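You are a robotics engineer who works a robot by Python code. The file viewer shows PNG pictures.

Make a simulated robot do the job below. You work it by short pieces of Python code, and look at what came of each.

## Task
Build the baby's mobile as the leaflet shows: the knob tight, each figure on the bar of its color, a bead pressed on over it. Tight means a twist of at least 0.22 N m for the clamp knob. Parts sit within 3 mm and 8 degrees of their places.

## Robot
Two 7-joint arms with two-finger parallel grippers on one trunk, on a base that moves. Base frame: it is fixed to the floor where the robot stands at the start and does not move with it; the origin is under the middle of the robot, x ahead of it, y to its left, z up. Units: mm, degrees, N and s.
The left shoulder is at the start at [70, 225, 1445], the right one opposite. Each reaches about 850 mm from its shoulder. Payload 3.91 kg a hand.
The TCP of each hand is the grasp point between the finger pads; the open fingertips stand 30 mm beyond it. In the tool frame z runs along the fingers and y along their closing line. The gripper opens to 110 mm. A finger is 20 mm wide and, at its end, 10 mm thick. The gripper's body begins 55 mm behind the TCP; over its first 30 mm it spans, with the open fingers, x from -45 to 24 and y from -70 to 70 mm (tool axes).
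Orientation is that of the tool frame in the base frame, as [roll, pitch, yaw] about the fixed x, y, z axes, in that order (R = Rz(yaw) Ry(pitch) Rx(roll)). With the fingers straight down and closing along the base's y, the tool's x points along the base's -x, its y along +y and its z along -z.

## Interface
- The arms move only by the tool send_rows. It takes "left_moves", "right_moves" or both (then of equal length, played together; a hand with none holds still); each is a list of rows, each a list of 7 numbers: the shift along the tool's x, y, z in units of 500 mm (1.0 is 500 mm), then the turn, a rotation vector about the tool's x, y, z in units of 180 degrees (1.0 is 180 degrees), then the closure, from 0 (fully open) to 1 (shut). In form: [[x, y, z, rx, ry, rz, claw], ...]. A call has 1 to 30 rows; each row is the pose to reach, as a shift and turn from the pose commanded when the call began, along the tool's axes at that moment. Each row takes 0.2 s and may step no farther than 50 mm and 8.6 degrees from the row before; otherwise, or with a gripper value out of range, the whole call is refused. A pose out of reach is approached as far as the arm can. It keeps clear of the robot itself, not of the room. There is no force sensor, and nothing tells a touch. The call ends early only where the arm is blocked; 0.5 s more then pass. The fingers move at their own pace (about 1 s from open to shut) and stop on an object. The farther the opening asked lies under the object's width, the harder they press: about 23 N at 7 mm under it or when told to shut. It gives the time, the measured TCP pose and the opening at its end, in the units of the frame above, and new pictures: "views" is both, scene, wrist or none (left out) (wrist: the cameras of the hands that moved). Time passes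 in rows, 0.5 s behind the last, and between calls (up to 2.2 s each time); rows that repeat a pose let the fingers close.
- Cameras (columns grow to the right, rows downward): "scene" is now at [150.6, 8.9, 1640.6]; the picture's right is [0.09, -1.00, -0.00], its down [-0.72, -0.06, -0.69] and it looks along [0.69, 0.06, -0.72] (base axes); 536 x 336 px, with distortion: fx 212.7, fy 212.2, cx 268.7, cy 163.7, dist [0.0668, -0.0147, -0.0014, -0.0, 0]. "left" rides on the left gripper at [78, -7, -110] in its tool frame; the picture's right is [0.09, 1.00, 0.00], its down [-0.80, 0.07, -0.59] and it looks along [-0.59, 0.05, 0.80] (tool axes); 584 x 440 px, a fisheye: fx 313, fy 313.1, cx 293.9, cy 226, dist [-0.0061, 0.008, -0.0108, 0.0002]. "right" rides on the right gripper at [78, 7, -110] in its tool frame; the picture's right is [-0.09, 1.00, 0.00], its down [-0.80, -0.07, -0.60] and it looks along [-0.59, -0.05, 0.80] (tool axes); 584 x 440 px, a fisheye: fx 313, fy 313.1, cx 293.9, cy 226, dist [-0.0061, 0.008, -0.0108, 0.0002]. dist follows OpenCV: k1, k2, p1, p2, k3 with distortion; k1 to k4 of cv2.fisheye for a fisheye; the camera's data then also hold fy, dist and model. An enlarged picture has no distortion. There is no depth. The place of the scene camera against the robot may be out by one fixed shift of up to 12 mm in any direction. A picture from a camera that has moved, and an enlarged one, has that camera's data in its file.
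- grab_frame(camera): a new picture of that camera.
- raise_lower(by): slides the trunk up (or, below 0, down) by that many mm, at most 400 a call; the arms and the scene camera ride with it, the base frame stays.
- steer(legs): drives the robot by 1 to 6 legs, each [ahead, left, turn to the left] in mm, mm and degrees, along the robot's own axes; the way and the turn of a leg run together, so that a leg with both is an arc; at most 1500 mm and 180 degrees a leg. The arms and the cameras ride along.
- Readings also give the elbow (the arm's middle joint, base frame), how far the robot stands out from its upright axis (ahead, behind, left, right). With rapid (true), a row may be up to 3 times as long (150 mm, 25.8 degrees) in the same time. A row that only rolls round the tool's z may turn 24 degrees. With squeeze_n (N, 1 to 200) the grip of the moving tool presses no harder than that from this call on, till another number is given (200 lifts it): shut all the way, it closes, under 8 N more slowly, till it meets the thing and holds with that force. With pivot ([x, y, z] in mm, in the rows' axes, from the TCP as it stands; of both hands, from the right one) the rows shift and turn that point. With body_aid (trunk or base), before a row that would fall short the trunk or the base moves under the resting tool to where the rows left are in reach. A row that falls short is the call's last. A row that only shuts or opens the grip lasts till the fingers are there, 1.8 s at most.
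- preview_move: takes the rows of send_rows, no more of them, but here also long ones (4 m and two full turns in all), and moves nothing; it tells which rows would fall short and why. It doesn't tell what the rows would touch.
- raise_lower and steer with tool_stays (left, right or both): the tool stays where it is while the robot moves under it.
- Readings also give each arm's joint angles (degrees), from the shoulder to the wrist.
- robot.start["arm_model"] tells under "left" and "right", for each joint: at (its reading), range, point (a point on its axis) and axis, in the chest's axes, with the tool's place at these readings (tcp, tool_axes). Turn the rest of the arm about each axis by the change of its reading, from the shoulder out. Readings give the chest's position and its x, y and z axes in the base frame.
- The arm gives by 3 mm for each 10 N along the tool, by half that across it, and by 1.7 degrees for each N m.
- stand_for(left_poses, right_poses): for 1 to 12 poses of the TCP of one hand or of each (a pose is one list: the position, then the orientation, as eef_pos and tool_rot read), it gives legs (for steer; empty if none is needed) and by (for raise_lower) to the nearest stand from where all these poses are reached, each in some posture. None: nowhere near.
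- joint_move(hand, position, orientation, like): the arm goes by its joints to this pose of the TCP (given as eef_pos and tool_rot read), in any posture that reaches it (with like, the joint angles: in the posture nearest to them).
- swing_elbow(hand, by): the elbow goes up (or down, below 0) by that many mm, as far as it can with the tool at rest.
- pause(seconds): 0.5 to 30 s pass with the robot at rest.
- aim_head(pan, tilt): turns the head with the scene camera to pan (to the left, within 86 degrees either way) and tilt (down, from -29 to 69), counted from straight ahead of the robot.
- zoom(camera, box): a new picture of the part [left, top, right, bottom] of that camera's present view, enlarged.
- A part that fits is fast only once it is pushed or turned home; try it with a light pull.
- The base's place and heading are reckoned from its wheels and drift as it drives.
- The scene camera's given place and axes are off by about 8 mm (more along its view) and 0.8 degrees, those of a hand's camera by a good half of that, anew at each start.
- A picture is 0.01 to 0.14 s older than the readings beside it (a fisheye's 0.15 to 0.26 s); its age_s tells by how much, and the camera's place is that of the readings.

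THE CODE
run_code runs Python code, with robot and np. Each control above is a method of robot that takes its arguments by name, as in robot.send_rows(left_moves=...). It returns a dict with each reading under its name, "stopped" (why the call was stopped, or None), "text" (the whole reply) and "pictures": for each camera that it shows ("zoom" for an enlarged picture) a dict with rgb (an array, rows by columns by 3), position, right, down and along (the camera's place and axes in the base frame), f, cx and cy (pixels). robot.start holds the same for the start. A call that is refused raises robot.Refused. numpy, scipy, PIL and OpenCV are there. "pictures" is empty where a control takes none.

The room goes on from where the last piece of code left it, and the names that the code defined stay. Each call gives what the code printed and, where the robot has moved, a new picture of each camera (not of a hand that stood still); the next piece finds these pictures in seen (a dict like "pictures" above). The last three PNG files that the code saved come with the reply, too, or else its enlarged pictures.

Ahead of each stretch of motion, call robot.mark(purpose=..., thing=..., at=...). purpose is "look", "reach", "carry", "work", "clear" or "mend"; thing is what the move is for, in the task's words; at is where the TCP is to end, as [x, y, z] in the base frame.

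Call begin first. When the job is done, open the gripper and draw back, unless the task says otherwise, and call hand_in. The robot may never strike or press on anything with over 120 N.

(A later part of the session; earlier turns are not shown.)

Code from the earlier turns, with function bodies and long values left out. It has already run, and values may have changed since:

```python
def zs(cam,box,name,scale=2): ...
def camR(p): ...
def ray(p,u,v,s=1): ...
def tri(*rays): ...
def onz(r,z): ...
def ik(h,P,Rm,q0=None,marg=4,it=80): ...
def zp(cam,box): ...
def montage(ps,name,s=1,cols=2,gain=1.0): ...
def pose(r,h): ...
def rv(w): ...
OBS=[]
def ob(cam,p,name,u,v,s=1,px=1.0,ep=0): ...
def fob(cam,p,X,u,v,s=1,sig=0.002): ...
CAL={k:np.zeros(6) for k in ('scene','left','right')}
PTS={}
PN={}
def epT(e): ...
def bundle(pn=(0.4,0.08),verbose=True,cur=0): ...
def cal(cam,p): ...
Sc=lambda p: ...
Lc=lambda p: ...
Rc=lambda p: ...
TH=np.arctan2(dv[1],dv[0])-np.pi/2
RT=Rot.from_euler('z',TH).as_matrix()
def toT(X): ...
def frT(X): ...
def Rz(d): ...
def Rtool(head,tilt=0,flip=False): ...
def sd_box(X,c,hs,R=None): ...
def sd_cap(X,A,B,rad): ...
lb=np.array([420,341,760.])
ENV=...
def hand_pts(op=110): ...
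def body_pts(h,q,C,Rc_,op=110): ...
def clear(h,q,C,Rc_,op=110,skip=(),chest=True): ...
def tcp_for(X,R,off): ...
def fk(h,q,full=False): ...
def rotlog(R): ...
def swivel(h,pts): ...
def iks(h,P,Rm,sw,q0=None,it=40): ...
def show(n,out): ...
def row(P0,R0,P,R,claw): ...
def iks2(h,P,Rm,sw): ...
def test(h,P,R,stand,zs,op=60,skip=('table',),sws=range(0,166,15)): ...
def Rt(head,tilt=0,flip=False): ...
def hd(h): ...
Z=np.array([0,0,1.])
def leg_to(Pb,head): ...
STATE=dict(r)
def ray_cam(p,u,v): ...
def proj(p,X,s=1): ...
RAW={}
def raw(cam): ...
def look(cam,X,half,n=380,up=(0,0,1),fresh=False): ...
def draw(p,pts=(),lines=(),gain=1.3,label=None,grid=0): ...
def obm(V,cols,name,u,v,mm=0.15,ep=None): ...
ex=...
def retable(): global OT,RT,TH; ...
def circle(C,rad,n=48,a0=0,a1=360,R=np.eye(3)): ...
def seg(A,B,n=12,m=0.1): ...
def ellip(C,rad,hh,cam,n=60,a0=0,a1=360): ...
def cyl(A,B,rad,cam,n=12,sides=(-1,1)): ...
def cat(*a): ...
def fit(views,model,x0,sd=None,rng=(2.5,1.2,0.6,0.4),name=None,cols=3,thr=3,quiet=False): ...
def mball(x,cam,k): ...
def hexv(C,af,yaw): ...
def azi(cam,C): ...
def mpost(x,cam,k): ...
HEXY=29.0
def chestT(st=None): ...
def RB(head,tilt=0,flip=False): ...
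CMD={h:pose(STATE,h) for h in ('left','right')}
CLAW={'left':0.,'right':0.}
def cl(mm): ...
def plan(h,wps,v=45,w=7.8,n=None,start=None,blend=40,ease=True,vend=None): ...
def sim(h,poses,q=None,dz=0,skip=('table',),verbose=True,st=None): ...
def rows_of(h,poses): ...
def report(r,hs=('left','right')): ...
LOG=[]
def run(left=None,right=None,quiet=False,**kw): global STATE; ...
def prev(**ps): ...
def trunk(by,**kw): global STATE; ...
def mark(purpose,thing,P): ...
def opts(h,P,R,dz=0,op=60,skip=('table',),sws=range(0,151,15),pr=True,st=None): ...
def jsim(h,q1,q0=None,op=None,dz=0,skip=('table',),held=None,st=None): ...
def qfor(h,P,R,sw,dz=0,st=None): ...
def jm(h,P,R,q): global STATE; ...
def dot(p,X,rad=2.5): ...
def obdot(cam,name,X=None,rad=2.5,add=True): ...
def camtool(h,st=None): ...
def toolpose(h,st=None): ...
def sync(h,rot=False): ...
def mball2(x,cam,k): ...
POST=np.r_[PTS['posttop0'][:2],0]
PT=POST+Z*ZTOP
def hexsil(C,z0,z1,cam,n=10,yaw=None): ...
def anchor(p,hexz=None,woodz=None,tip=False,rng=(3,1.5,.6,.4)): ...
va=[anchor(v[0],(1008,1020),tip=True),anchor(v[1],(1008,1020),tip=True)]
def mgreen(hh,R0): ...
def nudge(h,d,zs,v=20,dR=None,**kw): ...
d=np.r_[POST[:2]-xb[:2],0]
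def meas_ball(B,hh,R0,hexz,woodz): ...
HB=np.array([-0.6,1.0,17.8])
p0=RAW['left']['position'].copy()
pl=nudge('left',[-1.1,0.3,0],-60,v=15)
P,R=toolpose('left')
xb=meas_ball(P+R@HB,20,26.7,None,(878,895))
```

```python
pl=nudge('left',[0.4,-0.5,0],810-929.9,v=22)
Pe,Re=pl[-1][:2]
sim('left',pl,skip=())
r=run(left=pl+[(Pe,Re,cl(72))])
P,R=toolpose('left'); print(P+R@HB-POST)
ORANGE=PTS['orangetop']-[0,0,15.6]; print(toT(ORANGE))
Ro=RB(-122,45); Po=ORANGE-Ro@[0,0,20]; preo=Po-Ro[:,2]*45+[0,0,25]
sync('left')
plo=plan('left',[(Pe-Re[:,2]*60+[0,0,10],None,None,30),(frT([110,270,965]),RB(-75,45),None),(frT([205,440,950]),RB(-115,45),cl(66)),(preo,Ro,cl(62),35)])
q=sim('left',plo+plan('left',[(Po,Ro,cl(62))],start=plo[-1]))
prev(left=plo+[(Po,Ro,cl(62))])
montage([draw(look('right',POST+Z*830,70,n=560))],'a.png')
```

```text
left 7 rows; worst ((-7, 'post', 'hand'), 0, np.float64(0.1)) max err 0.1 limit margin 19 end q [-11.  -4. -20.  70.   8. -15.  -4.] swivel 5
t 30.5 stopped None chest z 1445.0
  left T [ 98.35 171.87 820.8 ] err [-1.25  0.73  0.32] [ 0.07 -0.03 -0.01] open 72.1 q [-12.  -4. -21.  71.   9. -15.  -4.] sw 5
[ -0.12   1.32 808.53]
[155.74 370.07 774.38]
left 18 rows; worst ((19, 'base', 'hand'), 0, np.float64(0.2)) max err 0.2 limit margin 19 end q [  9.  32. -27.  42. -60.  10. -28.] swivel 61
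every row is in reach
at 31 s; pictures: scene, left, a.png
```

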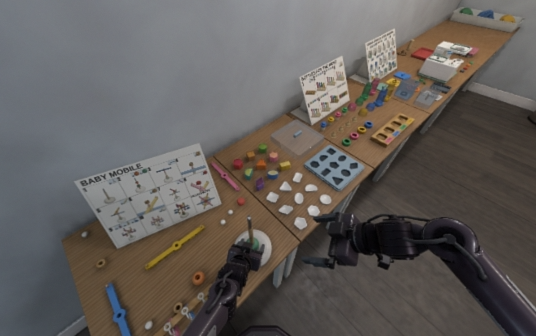

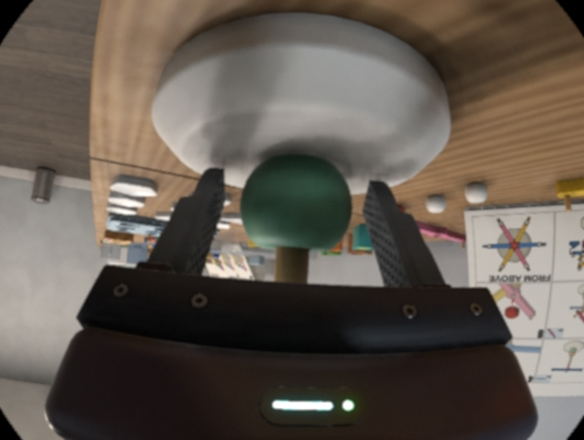

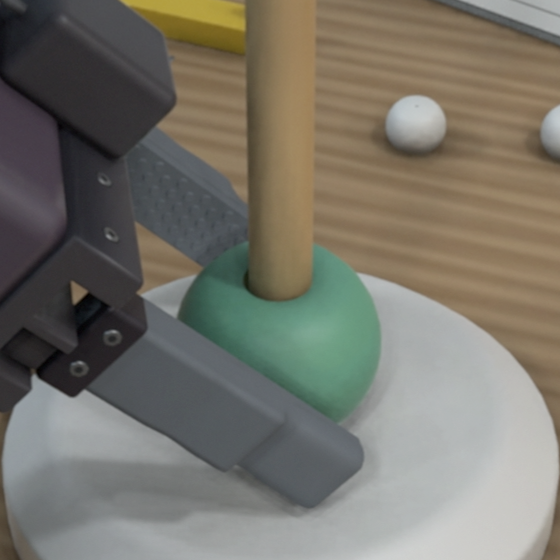

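```python
P,R=toolpose('left')
def tp(x): return P+R@np.array(x,float)
p=look('right',tp([0,0,-90]),150,n=900)
montage([draw(p,[tp([78,-7,-110]),tp([0,0,0]),tp([-45,0,-55]),tp([0,0,-190])],gain=1.7)],'a.png')
```

```text
at 31 s; pictures: a.png
```

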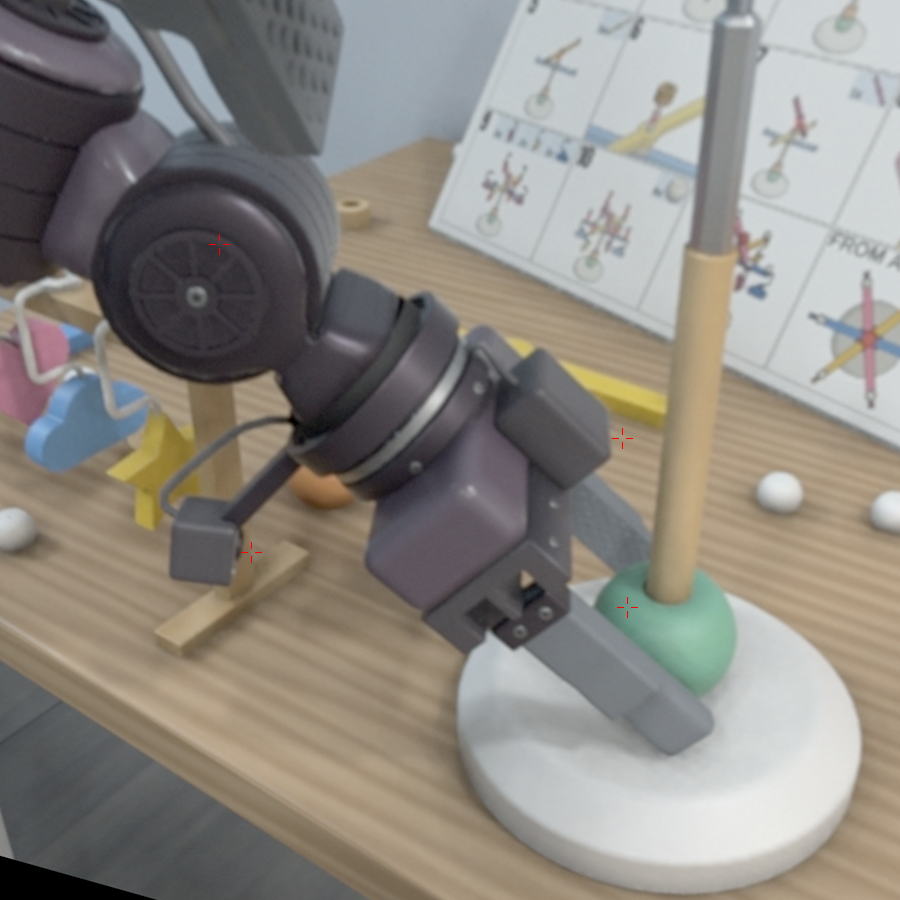

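```python
def hand_pts(op=110):
    P=[]
    for x in (-18,0,18):
        for y in np.linspace(-55,55,9):
            for z in (-61,-80,-99): P.append((x,y,z,6))
    for y in (-17,0,17):
        for z in (-62,-80,-97): P.append((-39,y,z,6))
    for s in (-1,1):
        for x in (-5,5):
            for z in (25,15,5): P.append((x,s*(op/2+5),z,5))
            for z in (-10,-25,-40,-52): P.append((x*.6,s*(op/2+8),z,8))
    P+=[(0,0,-120,37),(0,0,-150,36),(88,0,-124,24),(60,0,-132,18)]
    return np.array(P,float)
mark('clear','green ball',plo[1][0])
run(left=plo[:3],quiet=True) if False else None
mark('reach','orange ball',Po)
r=run(left=plo)
P,R=sync('left')
v=[look('left',ORANGE,32,n=560)]
def mball2(x,cam,k):
    C=x[:3]; return cat(ellip(C,x[3],x[3],cam,14,-35,35),ellip(C,x[3],x[3],cam,14,145,215),circle(C+[0,0,x[4]],8.7,24))
xo=fit(v,mball2,[*ORANGE,20.8,15.6],sd=[1.5,1.5,1.5,.2,.2],name='a.png'); print('ball in tool',R.T@(xo[:3]-P), xo[:3]-ORANGE)
```

```text
t 34.5 stopped None chest z 1444.3
  left T [179.4 408.4 847. ] err [-0.19 -0.93  1.66] [-0.01  0.14 -0.02] open 62.8 q [ -3.  41. -18.  64. -63.   8. -18.] sw 57
fit [615.88 191.7  775.31  20.97  15.58] inliers [(52, 52, 0.03)]
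ball in tool [16.37  1.12 86.16] [ 0.82 -4.38  0.94]
at 35 s; pictures: scene, left, a.png
```

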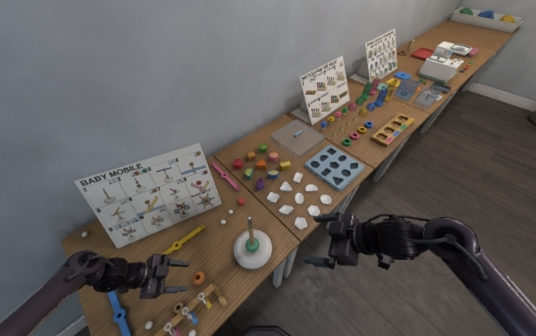

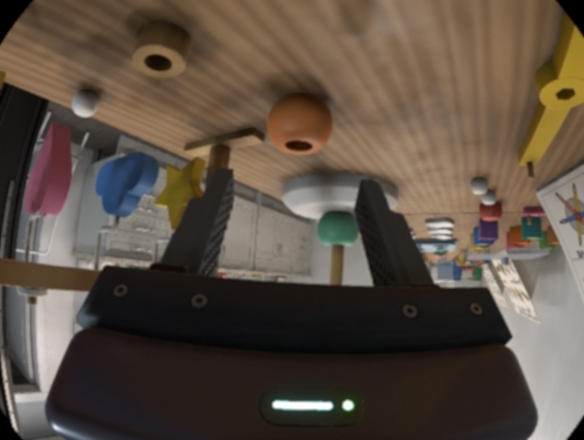

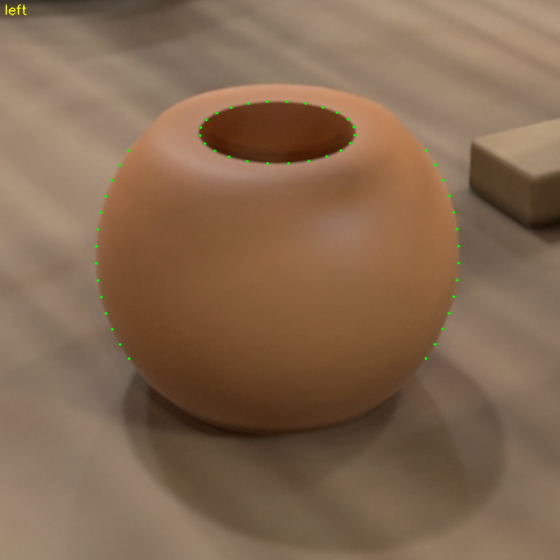

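```python
ims=[obdot(c_,n,rad=4) for c_,n in [('left','beadA'),('left','beadD'),('left','beadE'),('right','beadD'),('right','beadE'),('right','beadA'),('scene','beadE'),('scene','beadF')]]
montage(ims,'b.png',cols=4)
v=[look('left',ORANGE,32,n=560),look('scene',ORANGE,32,n=560)]
def mball3(x,cam,k):
    C=x[:3]; return cat(ellip(C,x[3],x[3],cam,14,-35,35),ellip(C,x[3],x[3],cam,14,145,215),circle(C+[0,0,x[4]],x[5],24))
xo=fit(v,mball3,[*ORANGE,20.8,15.6,8.6],sd=[5,5,5,1,1,1],name='a.png'); print('ball in tool',R.T@(xo[:3]-P), xo[:3]-ORANGE)
```

```text
fit [614.73 195.82 777.2   20.86  15.4    8.67] inliers [(18, 52, 0.22), (52, 52, 0.03)]
ball in tool [18.    0.26 81.86] [-0.33 -0.26  2.83]
at 35 s; pictures: b.png, a.png
```

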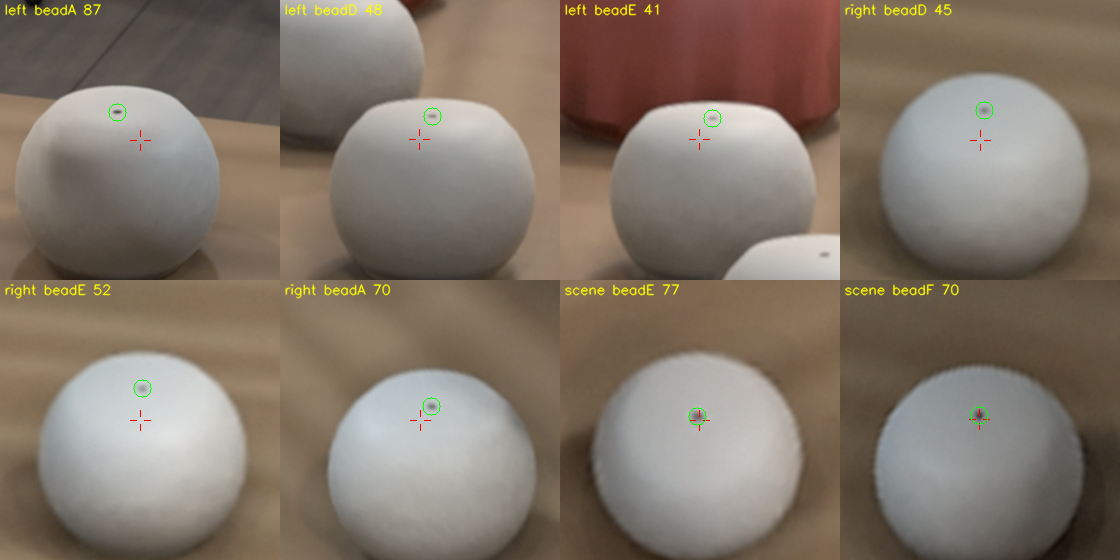

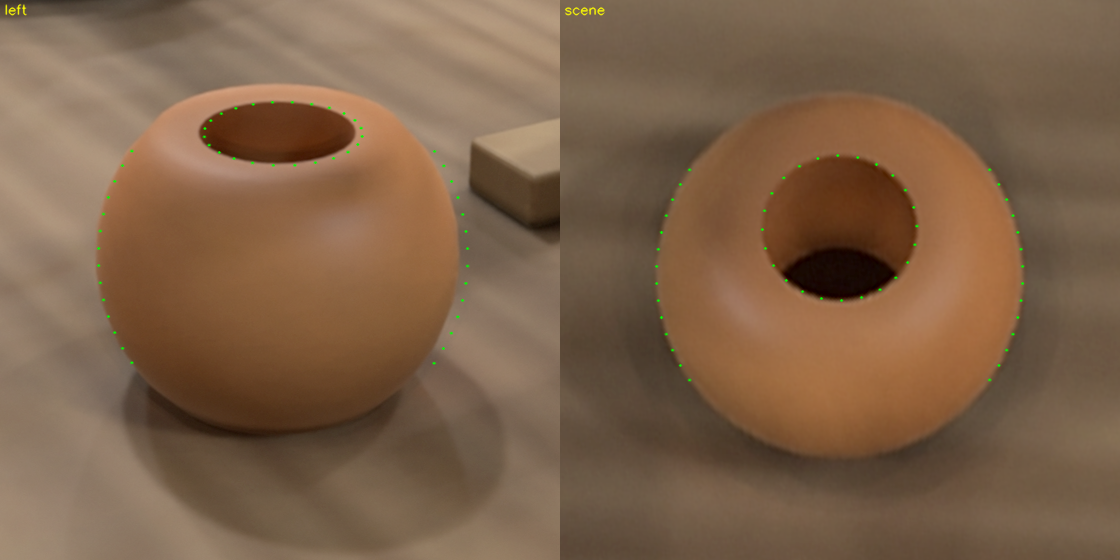

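```python
ob('left',v[0],'orangetop',277.5,132.5,ep=1); OBS[-1]['sig']=0.2/200
bundle(cur=1,pn=(0.6,0.12),verbose=False)
print(CAL['scene'][:3],np.degrees(CAL['scene'][3:]));print(CAL['left'][:3],np.degrees(CAL['left'][3:]));print(CAL['right'][:3],np.degrees(CAL['right'][3:]))
KR={o['key']:o['R'] for o in OBS}
for k,w in PN.items(): print(k[0],np.array(k[1:4]),'world',KR[k]@w[:3],np.degrees(KR[k]@w[3:]))
for k in ('beadA','beadD','beadF','orangetop','posttop0','rp1','yhole','sp2'): print(k,PTS[k])
for t,c,m in LOG: print(t,[(h,np.round(m[h][0]-c[h][0],1).tolist()) for h in c])
```

```text
[10.29  5.38  4.77] [-0.75  0.31 -0.45]
[-1.99 -2.06  1.07] [ 0.07  0.22 -0.05]
[ 0.49 -0.89 -0.57] [0.19 0.51 0.35]
left [ 439.5  255.2 1079.7] world [ 0.24 -0.46  0.32] [-0.05  0.   -0.  ]
right [ 325.6 -177.  1074.5] world [-0.1   0.22  0.68] [ 0.06 -0.05  0.13]
scene [ 150.6    8.9 1640.6] world [-0.16  0.22  0.01] [ 0.02  0.01 -0.01]
left [ 711.6  207.3 1078.9] world [ 0.27 -0.15  0.49] [-0.01 -0.11  0.02]
right [ 546.7 -207.8 1075.3] world [0.21 0.14 0.03] [ 0.04 -0.05 -0.01]
scene [ 393.   -10.8 1637.3] world [ 0.27 -0.15  0.06] [-0.02  0.01  0.02]
left [604.2 560.5 982. ] world [-0.1  -0.37 -0.16] [-0.04  0.02 -0.05]
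right [ 524.  -296.7 1097.9] world [-0.17 -0.02 -0.55] [-0.03 -0.01 -0.  ]
scene [ 390.8  -10.  1637. ] world [-0.15 -0.09 -0.11] [-0.01  0.   -0.  ]
left [595.3 372.7 871.5] world [-0.22  0.8  -0.46] [ 0.08 -0.05 -0.01]
right [ 523.6 -296.7 1098.1] world [-0.09 -0.02 -0.34] [-0.1   0.15 -0.03]
scene [ 390.8  -10.3 1637. ] world [-0.02 -0.04  0.01] [-0.02  0.01  0.  ]
beadA [465.36 198.94 776.05]
beadD [823.03 117.51 776.08]
beadF [839.16 657.68 776.03]
orangetop [615.2  195.2  791.05]
posttop0 [ 697.16   -2.86 1040.12]
rp1 [535.96 153.89 898.86]
yhole [745.12 293.82 773.01]
sp2 [712.65 549.24 777.18]
8.2 [('left', [0.3, 2.2, -0.3]), ('right', [0.8, -1.1, -0.3])]
12.3 [('left', [-0.8, 3.2, -3.7]), ('right', [1.1, 1.3, 1.2])]
17.4 [('left', [-0.6, -1.3, -1.2]), ('right', [-0.1, 2.1, 0.3])]
25.1 [('left', [-2.3, -0.7, 0.3]), ('right', [-0.2, -0.8, -0.4])]
26.9 [('left', [-0.3, -0.5, 1.6]), ('right', [0.0, -1.0, -0.5])]
28.5 [('left', [-0.8, -0.2, 1.5]), ('right', [-0.1, -1.1, -0.6])]
30.5 [('left', [-1.2, 0.7, 0.3]), ('right', [-0.4, -0.8, -0.4])]
34.5 [('left', [-0.2, -0.9, 1.7]), ('right', [-0.1, 1.3, 0.8])]
at 35 s; pictures: none, as the robot has not moved
```

```python
retable(); ZT=760.; ZTOP=1040.; ZSH=959.5; ZB=790.
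POST=np.r_[PTS['posttop0'][:2],0]; PT=POST+Z*ZTOP
ENV['table']=lambda X:sd_box(X,[330,-150,743],[330,837,17])
ENV['base']=lambda X:np.maximum(np.hypot(X[:,0]-106,X[:,1]-162)-75,X[:,2]-790)
ENV['beam']=lambda X:sd_box(X,[67.5,508,886],[11,166,13])
ENV['wedge']=lambda X,R=Rz(-15.5):np.maximum(sd_box(X,[420+70,341-19,890],[73,214,130],R),-(X-lb)@ex*np.sign(ex[0]))
ORANGE=PTS['orangetop']-[0,0,15.5]
P,R=sync('left'); print(R.T@(ORANGE-P))
HB=np.array([2,0,22.]); Po=ORANGE-R@HB
pl=plan('left',[(Po,None,cl(60))],v=26); sim('left',pl,skip=())
run(left=pl+[(Po,pl[-1][1],1.0)],squeeze_n=10)
P,R=toolpose('left'); print(P-Po)
if STATE['left_opening']>38:
    Rp=RB(-62,45); hov=POST+Z*(ZTOP+15.6+10)-Rp@HB
    mark('carry','orange ball',POST+Z*846-Rp@HB)
    pl=plan('left',[(Po+[0,0,60],None,None,35),(frT([185,365,960]),RB(-108,45),None),(frT([135,260,1085]),RB(-75,45),None),(hov+[0,0,12]-RT@hd(-62)*25,Rp,None),(hov,Rp,None,25)])
    CLAW['left']=cl(42); sim('left',[(a_,b_,cl(42)) for a_,b_,c_ in pl]); CLAW['left']=1.; prev(left=pl)
```

```text
[18.7   0.69 83.5 ]
left 4 rows; worst ((6, 'table', 'hand'), 3, np.float64(0.1)) max err 0.1 limit margin 21 end q [  7.  32. -27.  45. -60.  10. -26.] swivel 60
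t 37.2 stopped None chest z 1444.2
  left T [164.82 380.52 792.8 ] err [ 2.04 -0.39  0.27] [ 0.18  0.23 -0.09] open 39.6 q [  7.  33. -27.  46. -59.   9. -26.] sw 60
[ 1.95 -0.13 -0.35]
left 13 rows; worst ((26, 'post', 'hand'), 12, np.float64(0.3)) max err 0.3 limit margin 14 end q [ -8.  23. -39. 122.  15. -60.  13.] swivel 34
every row is in reach
at 37 s; pictures: scene, left
```

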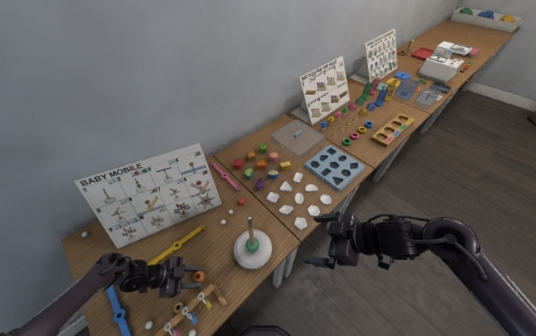

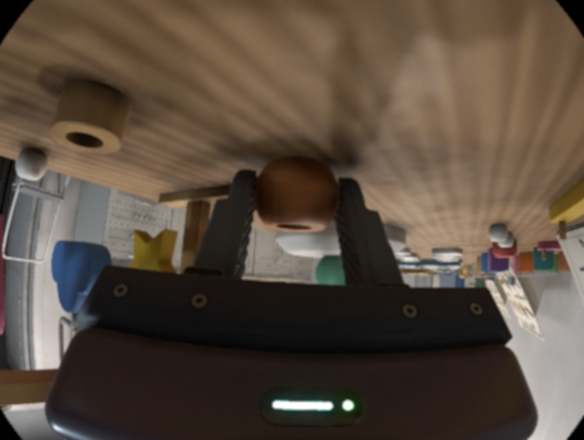

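```python
r=run(left=pl)
P,R=toolpose('left'); print(P-hov)
B=P+R@HB
v=[look(c_,B-[0,0,12],45,n=560) for c_ in ('left','right')]
va=[anchor(p,(1008,1020),tip=True) for p in v]
xb=fit(va,mgreen(15.6,20.8),[*B,20.8,20.8],sd=[9,9,9,1,1],name='a.png',cols=2); print('ball - post',xb[:3]-PT,'in tool',R.T@(xb[:3]-P))
```

```text
t 41.1 stopped None chest z 1443.9
  left T [  96.86  173.43 1079.4 ] err [-0.83 -1.7  -3.17] [ 0.09  0.18 -0.36] open 39.6 q [ -9.  22. -40. 122.  17. -59.  10.] sw 33
[-1.27 -1.95 -3.66]
anchor left [1.28 0.31]
anchor right [-0.44 -2.14]
fit [ 696.89   -4.85 1061.72   20.69   20.86] inliers [(30, 32, 0.03), (18, 26, 0.13)]
ball - post [-0.27 -1.98 21.72] in tool [ 1.41  0.48 22.81]
at 41 s; pictures: scene, left, a.png
```

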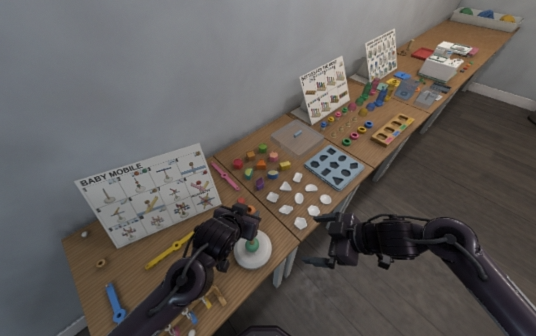

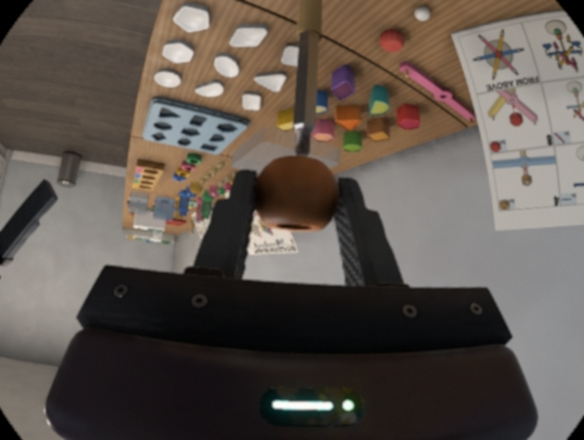

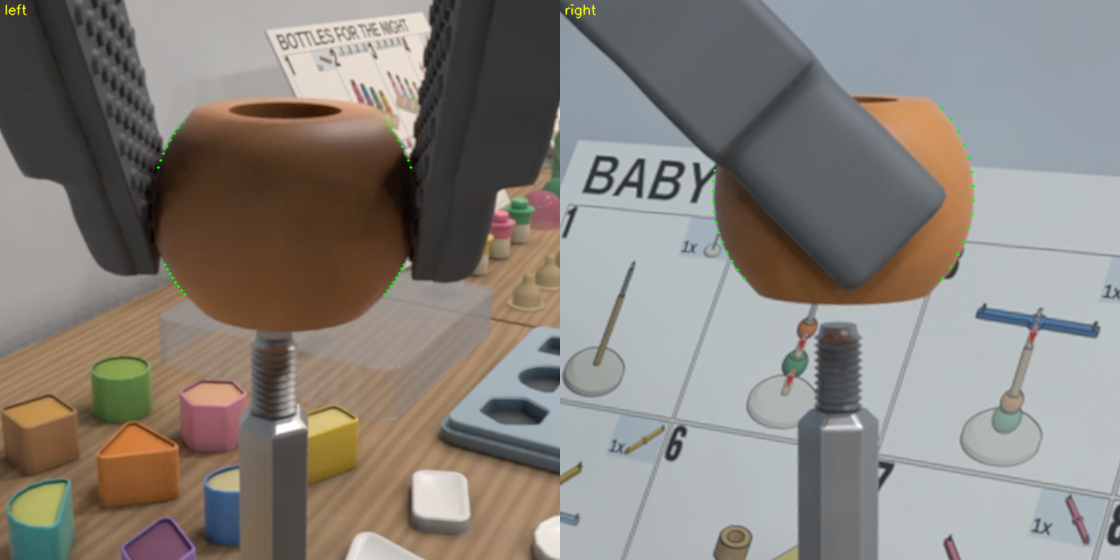

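```python
pl=nudge('left',[0,1.3,0],984-xb[2],v=16)
r=run(left=pl)
P,R=toolpose('left'); print(P-CMD['left'][0]); HB=np.array([1.4,0.5,22.8])
xb=meas_ball(P+R@HB,15.6,20.8,None,(936,953))
```

```text
t 42.9 stopped None chest z 1443.9
  left T [  98.1   173.27 1002.  ] err [ 0.27 -2.4  -2.85] [ 0.09  0.18 -0.36] open 39.6 q [-10.  21. -39. 110.  14. -47.  13.] sw 32
[ 0.64 -2.42 -2.49]
anchor left [0.99 0.  ]
anchor right [-0.29  0.  ]
fit [699.11  -3.78 985.85  20.61  19.67] inliers [(30, 32, 0.03), (3, 26, 0.39)]
ball - post [  1.95  -0.92 985.85]
at 43 s; pictures: scene, left, a.png
```

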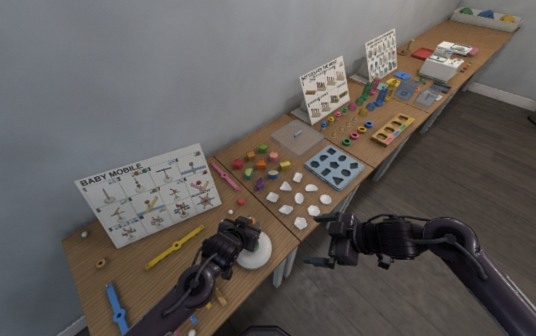

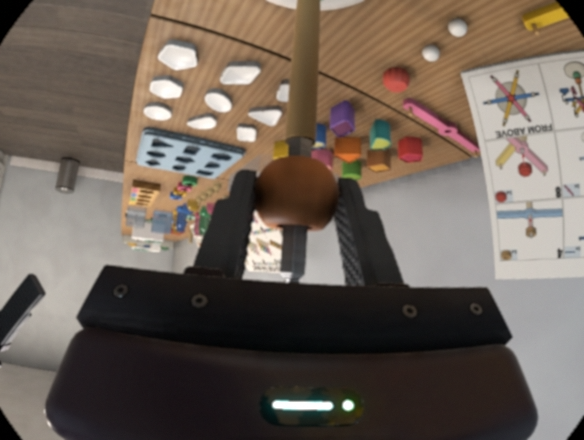

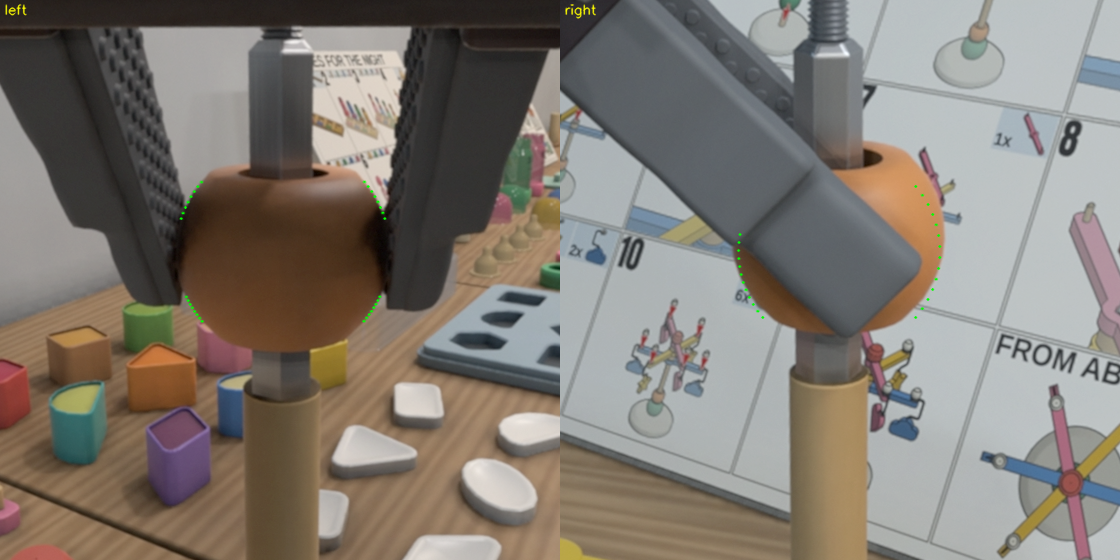

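```python
pl=nudge('left',[-1.5,0.7,0],-45,v=13)
r=run(left=pl)
P,R=toolpose('left'); print(P-CMD['left'][0])
B=P+R@HB
v=[look(c_,B-[0,0,5],50,n=560) for c_ in ('left','right')]
va=[anchor(p,None,(897,912)) for p in v]
xb=fit(va[:1],mgreen(15.6,20.7),[*B,20.7],sd=[9,9,9,.01]); print(xb[:3]-POST, R.T@(xb[:3]-P))
montage([fit.ims[0],draw(va[1],[xb[:3]])],'a.png')
```

```text
t 44.2 stopped None chest z 1443.9
  left T [ 99.36 176.19 959.8 ] err [ 1.07 -0.   -0.05] [ 0.09  0.18 -0.36] open 39.6 q [-10.  20. -40. 103.  14. -40.  14.] sw 32
[ 1.11 -0.43 -0.39]
anchor left [ 0.36 -0.  ]
anchor right [-0.26  0.  ]
fit [698.04  -2.25 942.36  20.7 ] inliers [(29, 32, 0.05)]
[  0.88   0.61 942.36] [ 0.92 -0.22 23.2 ]
at 44 s; pictures: scene, left, a.png
```

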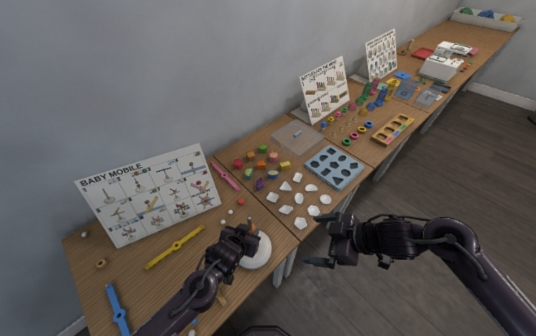

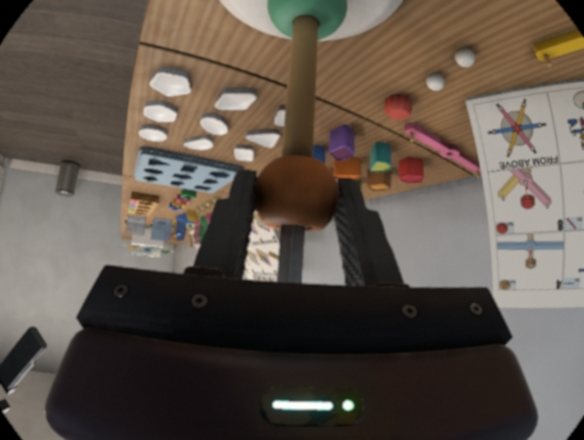

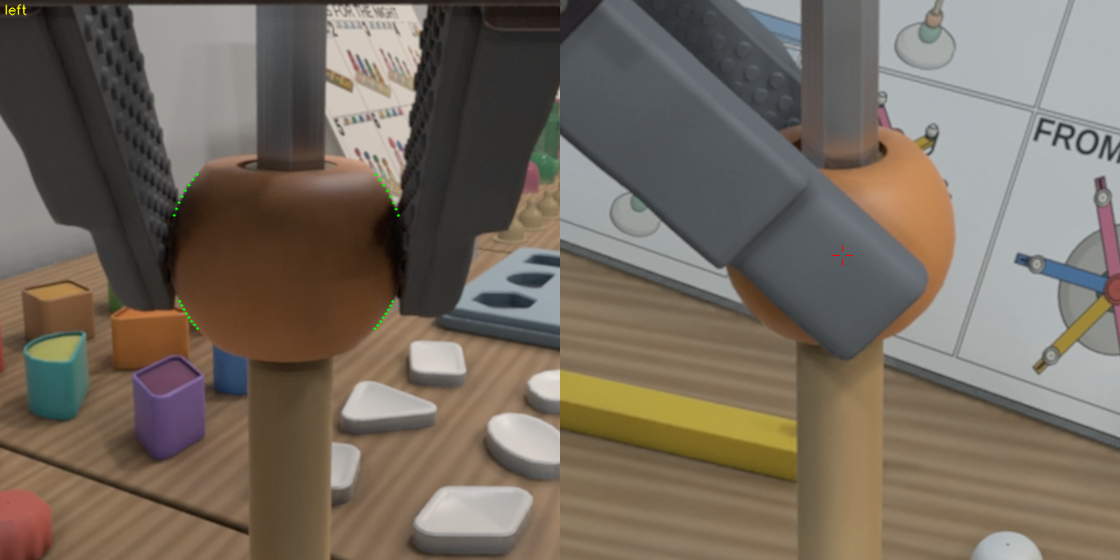

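```python
pl=nudge('left',[-0.8,-0.5,0],846.5-942.4,v=22)
Pe,Re=pl[-1][:2]
r=run(left=pl+[(Pe,Re,cl(60))])
BLUE=frT([236,604,773])
def hexm(C,af,yaw,n=5):
    hv=hexv(C,af,yaw); return cat(*[seg(hv[i],hv[(i+1)%6],n,0.2) for i in range(6)])
v=[look('scene',BLUE,25),look('scene',BLUE+RT@[110,0,8],25),look('scene',BLUE+RT@[-110,0,8],25),look('scene',PTS['yhole'],25),look('scene',PTS['ypeg1'],25),look('right',POST+Z*835,60)]
montage([draw(p) for p in v],'a.png',cols=3)
```

```text
t 46.3 stopped None chest z 1443.9
  left T [ 94.37 175.12 861.4 ] err [-1.53 -3.3  -2.55] [ 0.19 -0.09  0.06] open 60.3 q [ -7.  14. -41.  82.  14. -25.  15.] sw 31
at 46 s; pictures: scene, left, a.png
```

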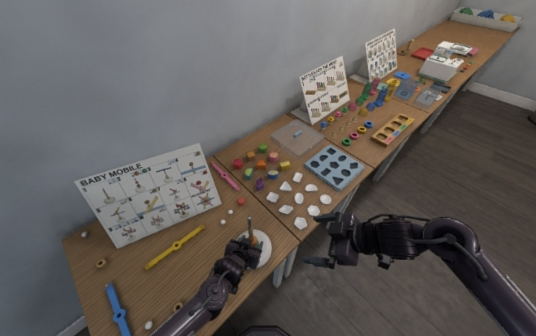

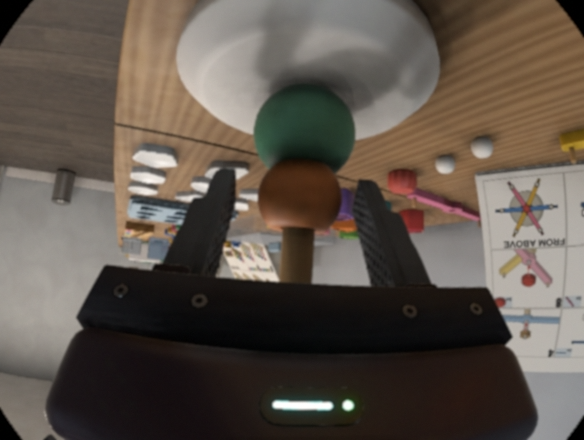

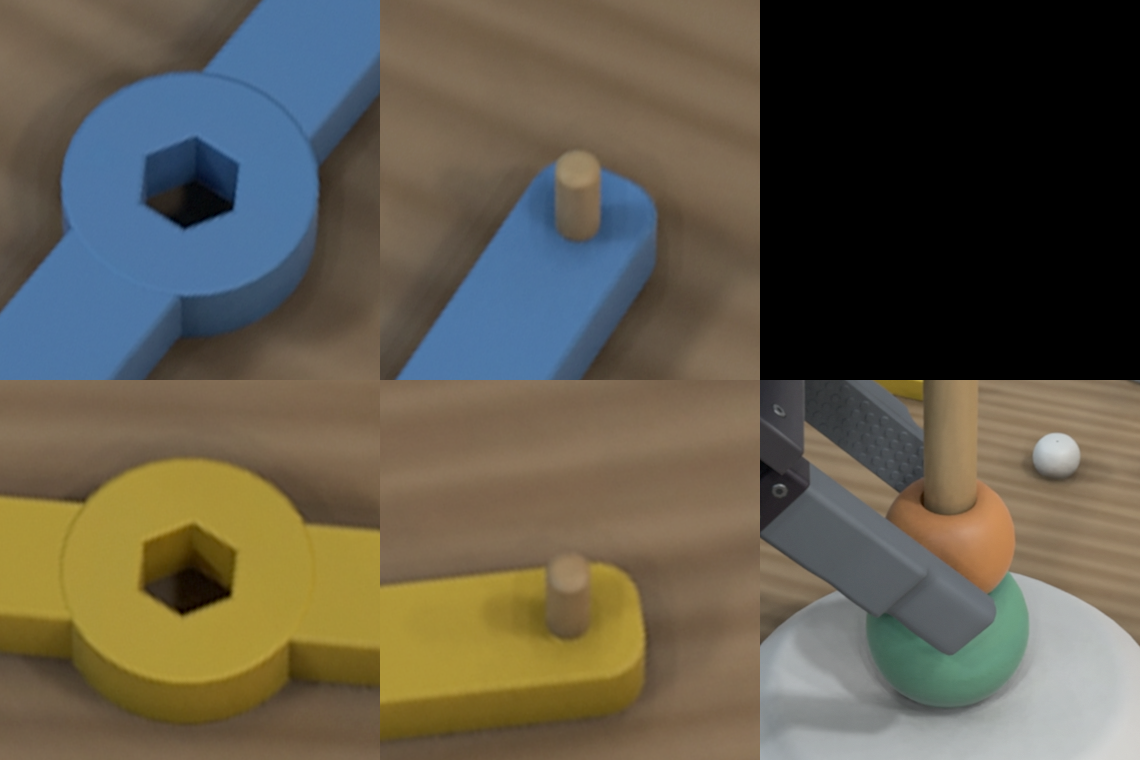

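```python
def dirb(y): return np.array([np.cos(np.radians(y)),np.sin(np.radians(y)),0])
def mbar_full(x,cam,k):
    C=np.array([x[0],x[1],x[2]]); e=dirb(x[3]); n=np.cross(Z,e); w,th,rh,af=x[4:8]; az=azi(cam,C); s=np.sign((cam-C)@n)
    parts=[hexm(C,af,x[3]),circle(C,rh,12,x[3]+90*s+180-50,x[3]+90*s+180+50),circle(C-Z*th,rh,12,x[3]+90*s-45,x[3]+90*s+45)]
    for d in (-1,1):
        parts+=[seg(C+d*22*e-s*n*w/2,C+d*100*e-s*n*w/2,14),seg(C+d*22*e+s*n*w/2,C+d*100*e+s*n*w/2,14),seg(C+d*22*e+s*n*w/2-Z*th,C+d*100*e+s*n*w/2-Z*th,14)]
    return cat(*parts)
YEL=PTS['yhole'].copy(); yy=np.degrees(np.arctan2(*(PTS['ypeg2']-PTS['ypeg1'])[1::-1]))
v=[look('scene',YEL,25,n=560),look('scene',YEL,110,n=560)]
xy=fit(v,mbar_full,[*YEL,yy,16,12,17,12.3],sd=[3,3,.1,3,3,3,3,3]); i1=fit.ims
v=[look('scene',BLUE,25,n=560),look('scene',BLUE,110,n=560)]
xbl=fit(v,mbar_full,[*BLUE,np.degrees(TH),16,12,17,12.3],sd=[3,3,.1,3,3,3,3,3]); montage(i1+fit.ims,'a.png')
print(toT(xy[:3]),xy[3]-np.degrees(TH),toT(xbl[:3]),xbl[3]-np.degrees(TH))
```

```text
fit [745.05 294.13 773.01 125.64  17.66  10.61  17.13  12.23] inliers [(40, 138, 0.06), (105, 138, 0.06)]
fit [542.32 432.34 773.    35.38  17.53  11.09  16.94  12.27] inliers [(56, 138, 0.04), (121, 138, 0.04)]
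[319.05 373.37 773.01] 89.48784960074109 [236.92 604.58 773.  ] -0.7716887117052806
at 46 s; pictures: a.png
```

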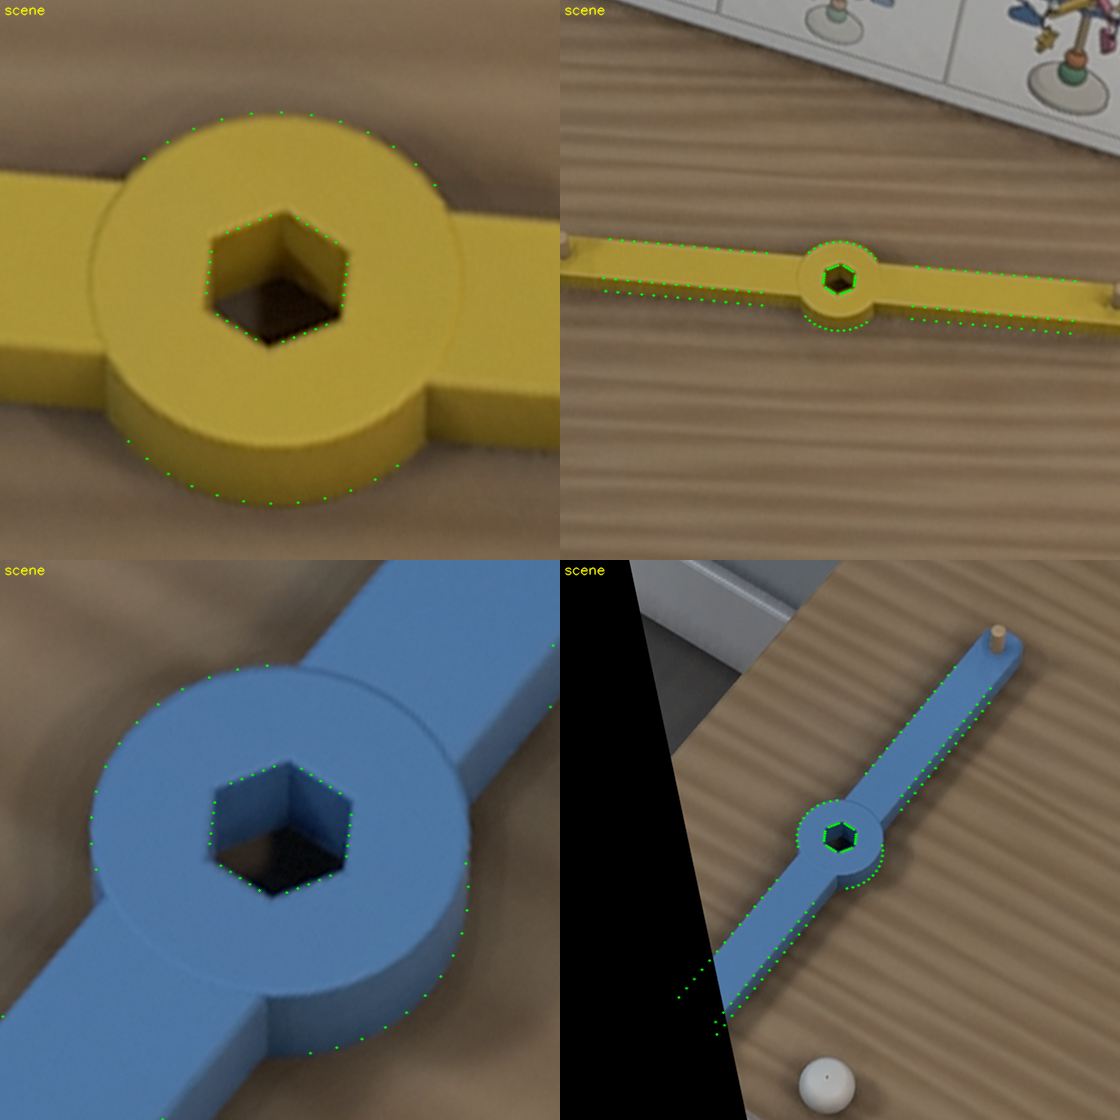

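```python
BLUE=xbl[:3].copy(); BLUEY=xbl[3]-np.degrees(TH)
ENV['balls']=lambda X:sd_cap(X,[106,162,810],[106,162,840],26)
def bar_grasp(hub,head,tilt,off=30,tipz=-6.0,flip=True):
    "hub = centre of the hub's top; fingertip centre sits off mm before it and tipz below the top"
    R=RB(head,tilt,flip); tip=hub-RT@hd(head)*off+Z*tipz; return tip-30*R[:,2],R
for t in (22,28):
    Pb,Rb=bar_grasp(BLUE,BLUEY,t); print('pick',t); opts('left',Pb,Rb,op=36,sws=range(15,136,15))
    Ph,Rh=bar_grasp(POST+Z*(ZTOP+12+8),HEXY-120,t); print('top'); opts('left',Ph,Rh,op=18,sws=range(15,136,15))
    Ph,Rh=bar_grasp(POST+Z*(ZSH+12),HEXY-120,t); print('low'); opts('left',Ph,Rh,op=18,sws=range(15,136,30))
```

```text
pick 22
  sw 15 [ -38.   12.   15.   87.   -6.  -34. -137.] marg 28 [(19, 'figs', 'hand'), (34, 'beam', 'hand')]
  sw 30 [ -40.   23.    5.   87.   -3.  -33. -123.] marg 26 [(19, 'figs', 'hand'), (34, 'beam', 'hand')]
  sw 45 [ -40.   34.   -5.   87.   -1.  -32. -109.] marg 26 [(19, 'figs', 'hand'), (34, 'beam', 'hand')]
  sw 60 [-37.  45. -18.  87.   1. -32. -95.] marg 29 [(19, 'figs', 'hand'), (34, 'beam', 'hand')]
  sw 75 [-30.  55. -34.  87.   4. -33. -81.] marg 36 [(19, 'figs', 'hand'), (34, 'beam', 'hand')]
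  sw 90 [-15.  63. -57.  87.   6. -34. -67.] marg 51 [(19, 'figs', 'hand'), (34, 'beam', 'hand')]
  sw 105 [ 10.  66. -90.  87.   8. -35. -53.] marg 57 [(19, 'figs', 'hand'), (34, 'beam', 'hand')]
  sw 120 [  36.   63. -124.   87.    9.  -36.  -38.] marg 23 [(19, 'figs', 'hand'), (34, 'beam', 'hand')]
top
  sw 75 [ 39.  40. -54. 113. -78. -38. -88.] marg 6 [(29, 'post', 'hand'), (168, 'chest', 'j6')]
  sw 90 [ 56.  45. -74. 115. -67. -30. -83.] marg 17 [(29, 'post', 'hand'), (168, 'chest', 'j6')]
  sw 105 [ 75.  45. -97. 116. -56. -24. -77.] marg 28 [(29, 'post', 'hand'), (168, 'chest', 'j6')]
  sw 120 [  92.   41. -118.  117.  -45.  -18.  -70.] marg 27 [(29, 'post', 'hand'), (168, 'chest', 'j6')]
  sw 135 [ 106.   33. -135.  118.  -33.  -14.  -62.] marg 12 [(29, 'post', 'hand'), (168, 'chest', 'j6')]
low
  sw 15 [  -3.    4.   -8.  102.  -65.  -71. -153.] marg 19 [(18, 'post', 'hand'), (74, 'chest', 'fore')]
  sw 45 [  10.   25.  -29.  102.  -66.  -55. -126.] marg 18 [(18, 'post', 'hand'), (103, 'balls', 'hand')]
  sw 75 [  32.   40.  -61.  104.  -57.  -40. -107.] marg 27 [(18, 'post', 'hand'), (103, 'balls', 'hand')]
  sw 105 [  66.   42. -102.  106.  -42.  -27.  -89.] marg 38 [(18, 'post', 'hand'), (103, 'balls', 'hand')]
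  sw 135 [  93.   28. -138.  107.  -24.  -19.  -70.] marg 9 [(18, 'post', 'hand'), (103, 'balls', 'hand')]
pick 28
  sw 15 [ -40.   11.   12.   86.    3.  -27. -139.] marg 26 [(4, 'figs', 'hand'), (16, 'beam', 'hand')]
  sw 30 [ -41.   22.    1.   86.    7.  -28. -126.] marg 25 [(4, 'figs', 'hand'), (16, 'beam', 'hand')]
  sw 45 [ -40.   33.  -10.   86.   11.  -29. -112.] marg 26 [(4, 'figs', 'hand'), (16, 'beam', 'hand')]
  sw 60 [-37.  44. -23.  86.  14. -31. -99.] marg 29 [(4, 'figs', 'hand'), (16, 'beam', 'hand')]
  sw 75 [-29.  53. -40.  86.  16. -34. -85.] marg 37 [(4, 'figs', 'hand'), (16, 'beam', 'hand')]
  sw 90 [-13.  61. -63.  86.  18. -37. -71.] marg 53 [(4, 'figs', 'hand'), (16, 'beam', 'hand')]
  sw 105 [  9.  64. -94.  86.  18. -40. -57.] marg 53 [(4, 'figs', 'hand'), (16, 'beam', 'hand')]
  sw 120 [  32.   61. -124.   86.   18.  -43.  -42.] marg 23 [(4, 'figs', 'hand'), (16, 'beam', 'hand')]
top
  sw 60 [  22.   37.  -37.  116.  -75.  -44. -102.] marg 9 [(29, 'post', 'hand'), (156, 'chest', 'j6')]
  sw 75 [ 35.  46. -54. 117. -65. -37. -96.] marg 19 [(29, 'post', 'hand'), (156, 'chest', 'j6')]
  sw 90 [ 54.  51. -77. 118. -55. -31. -89.] marg 26 [(29, 'post', 'hand'), (156, 'chest', 'j6')]
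  sw 105 [  76.   50. -102.  119.  -45.  -26.  -82.] marg 25 [(29, 'post', 'hand'), (156, 'chest', 'j6')]
  sw 120 [  94.   44. -124.  120.  -34.  -22.  -74.] marg 23 [(29, 'post', 'hand'), (156, 'chest', 'j6')]
  sw 135 [ 108.   35. -141.  121.  -22.  -19.  -67.] marg 6 [(29, 'post', 'hand'), (156, 'chest', 'j6')]
low
  sw 15 [  -8.    6.   -7.  105.  -56.  -63. -161.] marg 11 [(19, 'post', 'hand'), (80, 'chest', 'fore')]
  sw 45 [   4.   28.  -28.  106.  -55.  -49. -135.] marg 29 [(19, 'post', 'hand'), (102, 'balls', 'hand')]
  sw 75 [  29.   45.  -61.  107.  -45.  -37. -115.] marg 37 [(19, 'post', 'hand'), (102, 'balls', 'hand')]
  sw 105 [  66.   46. -107.  108.  -30.  -27.  -95.] marg 36 [(19, 'post', 'hand'), (102, 'balls', 'hand')]
  sw 135 [  93.   30. -142.  109.  -12.  -22.  -74.] marg 5 [(19, 'post', 'hand'), (102, 'balls', 'hand')]
at 46 s; pictures: none, as the robot has not moved
```

```python
P,R=sync('left')
Pb,Rb=bar_grasp(BLUE,BLUEY,25); preb=Pb+Z*75
ret=plan('left',[(P-R[:,2]*50+Z*10,None,None,30),(frT([95,265,985]),None,cl(40))])
q1=sim('left',ret); qb=qfor('left',preb,Rb,90); print(np.round(qb)); jsim('left',qb,q1,op=40)
Ph,Rh=bar_grasp(POST+Z*(ZTOP+12+25),HEXY-120,25)
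def barheld(Pg,Rg,hub,yawT):
    e=RT@hd(yawT); X=[np.r_[Rg.T@(hub+e*s-Z*6-Pg),11] for s in np.linspace(-112,112,15)]+[np.r_[Rg.T@(hub+e*s+Z*8-Pg),5] for s in (-110,110)]
    return np.array(X)
HELD=barheld(Pb,Rb,BLUE,BLUEY)
up=Pb+Z*170
q2=sim('left',plan('left',[(up,Rb,cl(18))],start=(Pb,Rb,cl(18))),qfor('left',Pb,Rb,90))
jsim('left',qfor('left',Ph,Rh,90),q2,op=18,held=HELD)
car=plan('left',[(up,Rb,None),(frT([190,400,1085]),RB(-45,25,1),None),(Ph+Z*5,Rh,None)],start=(Pb,Rb,cl(18)))
sim('left',car,qfor('left',Pb,Rb,90))
```

```text
left 6 rows; worst ((3, 'balls', 'hand'), 0, np.float64(0.2)) max err 0.2 limit margin 26 end q [-24.  33. -34. 118.  12. -38.  19.] swivel 39
[-36.  71. -36. 104.   9. -40. -70.]
left joint path: worst [((-8, 'figs', 'hand'), 0.46), ((0, 'beam', 'hand'), 0.67), ((15, 'up1', 'hand'), 0.29), ((64, 'post', 'hand'), 0.0)]
    [(94, 264, 985, 45), (101, 315, 945, 38), (111, 370, 913, 32), (125, 428, 889, 28), (144, 488, 873, 24), (166, 547, 867, 23), (194, 605, 869, 25)]
left 5 rows; worst ((15, 'figs', 'hand'), 0, np.float64(0.0)) max err 0.1 limit margin 21 end q [-21.  97. -57. 123.   8. -44. -51.] swivel 112
left joint path: worst [((0, 'post', 'held'), 0.92), ((29, 'beam', 'held'), 0.25), ((30, 'figs', 'held'), 0.21), ((74, 'up1', 'held'), 0.54)]
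    [(194, 605, 964, 25), (180, 535, 951, 20), (165, 455, 953, 19), (149, 374, 972, 21), (132, 302, 1005, 24), (117, 245, 1049, 25), (105, 204, 1098, 24)]
left 17 rows; worst ((15, 'figs', 'hand'), 0, np.float64(0.0)) max err 0.2 limit margin 2 end q [ 33.  38. -44. 116. -82. -40. -90.] swivel 68
at 46 s; pictures: none, as the robot has not moved
```

```python
reach=plan('left',[(P-R[:,2]*50+Z*10,None,None,30),(frT([110,280,990]),None,cl(45)),(frT([200,560,960]),Rb,cl(40)),(preb,Rb,cl(36),35)],w=8.2)
q1=sim('left',reach+plan('left',[(Pb,Rb,cl(36))],start=reach[-1]))
q2=sim('left',car,q1)
chain=reach[1::2]+[(Pb,Rb,0.5)]+car[1::2]+[(Ph-Z*105,Rh,1)]; print(len(chain))
prev(left=chain)
# joint move from a high point
for hp in ([110,290,1040],[150,380,1020]):
    ret=plan('left',[(P-R[:,2]*50+Z*10,None,None,30),(frT(hp),None,cl(40))]); q1=sim('left',ret)
    for zz in (75,130):
        jsim('left',qfor('left',Pb+Z*zz,Rb,95),q1,op=40)
```

```text
left 28 rows; worst ((5, 'balls', 'hand'), 0, np.float64(0.3)) max err 0.3 limit margin 20 end q [-25.  57. -44.  86.  11. -34. -78.] swivel 80
left 17 rows; worst ((15, 'figs', 'hand'), 0, np.float64(0.0)) max err 14.4 limit margin 2 end q [-64. 145.  37. 124. -24. -13. -63.] swivel 138
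22
left hand would fall short: row 22 (row 22: the arm would meet the robot's body; short by 73.0 mm and 2.0 degrees; another posture of the arm reaches the last pose; with body_aid the robot looks for a place from which the rows are in reach)
left 7 rows; worst ((4, 'balls', 'hand'), 0, np.float64(0.2)) max err 0.2 limit margin 15 end q [-30.  41. -25. 129.   6. -43.  26.] swivel 43
left joint path: worst [((2, 'figs', 'hand'), 0.46), ((14, 'beam', 'hand'), 0.5), ((57, 'up1', 'hand'), 0.25), ((61, 'chest', 'j5'), 0.0)]
    [(109, 289, 1039, 45), (107, 322, 994, 38), (110, 365, 952, 33), (121, 416, 917, 28), (138, 474, 891, 24), (163, 537, 874, 23), (194, 605, 869, 24)]
left joint path: worst [((37, 'figs', 'hand'), 0.46), ((47, 'beam', 'hand'), 0.42), ((61, 'chest', 'j5'), 0.0), ((86, 'post', 'hand'), 0.0)]
    [(109, 289, 1039, 45), (121, 348, 997, 37), (133, 409, 966, 31), (146, 467, 945, 27), (160, 520, 932, 24), (176, 567, 926, 24), (194, 605, 924, 25)]
left 8 rows; worst ((5, 'balls', 'hand'), 0, np.float64(0.3)) max err 0.3 limit margin 15 end q [-49.  60. -10. 129.   5. -26.  42.] swivel 64
left joint path: worst [((26, 'figs', 'hand'), 0.75), ((28, 'beam', 'hand'), 0.67)]
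    [(149, 379, 1019, 45), (147, 402, 983, 39), (148, 432, 950, 33), (153, 467, 920, 28), (162, 508, 897, 25), (175, 554, 879, 23), (194, 605, 869, 24)]
left joint path: worst [((59, 'figs', 'hand'), 0.46), ((70, 'beam', 'hand'), 0.62)]
    [(149, 379, 1019, 45), (154, 416, 993, 38), (160, 453, 970, 33), (166, 492, 952, 28), (174, 530, 938, 25), (183, 568, 929, 24), (194, 605, 924, 25)]
at 46 s; pictures: scene
```

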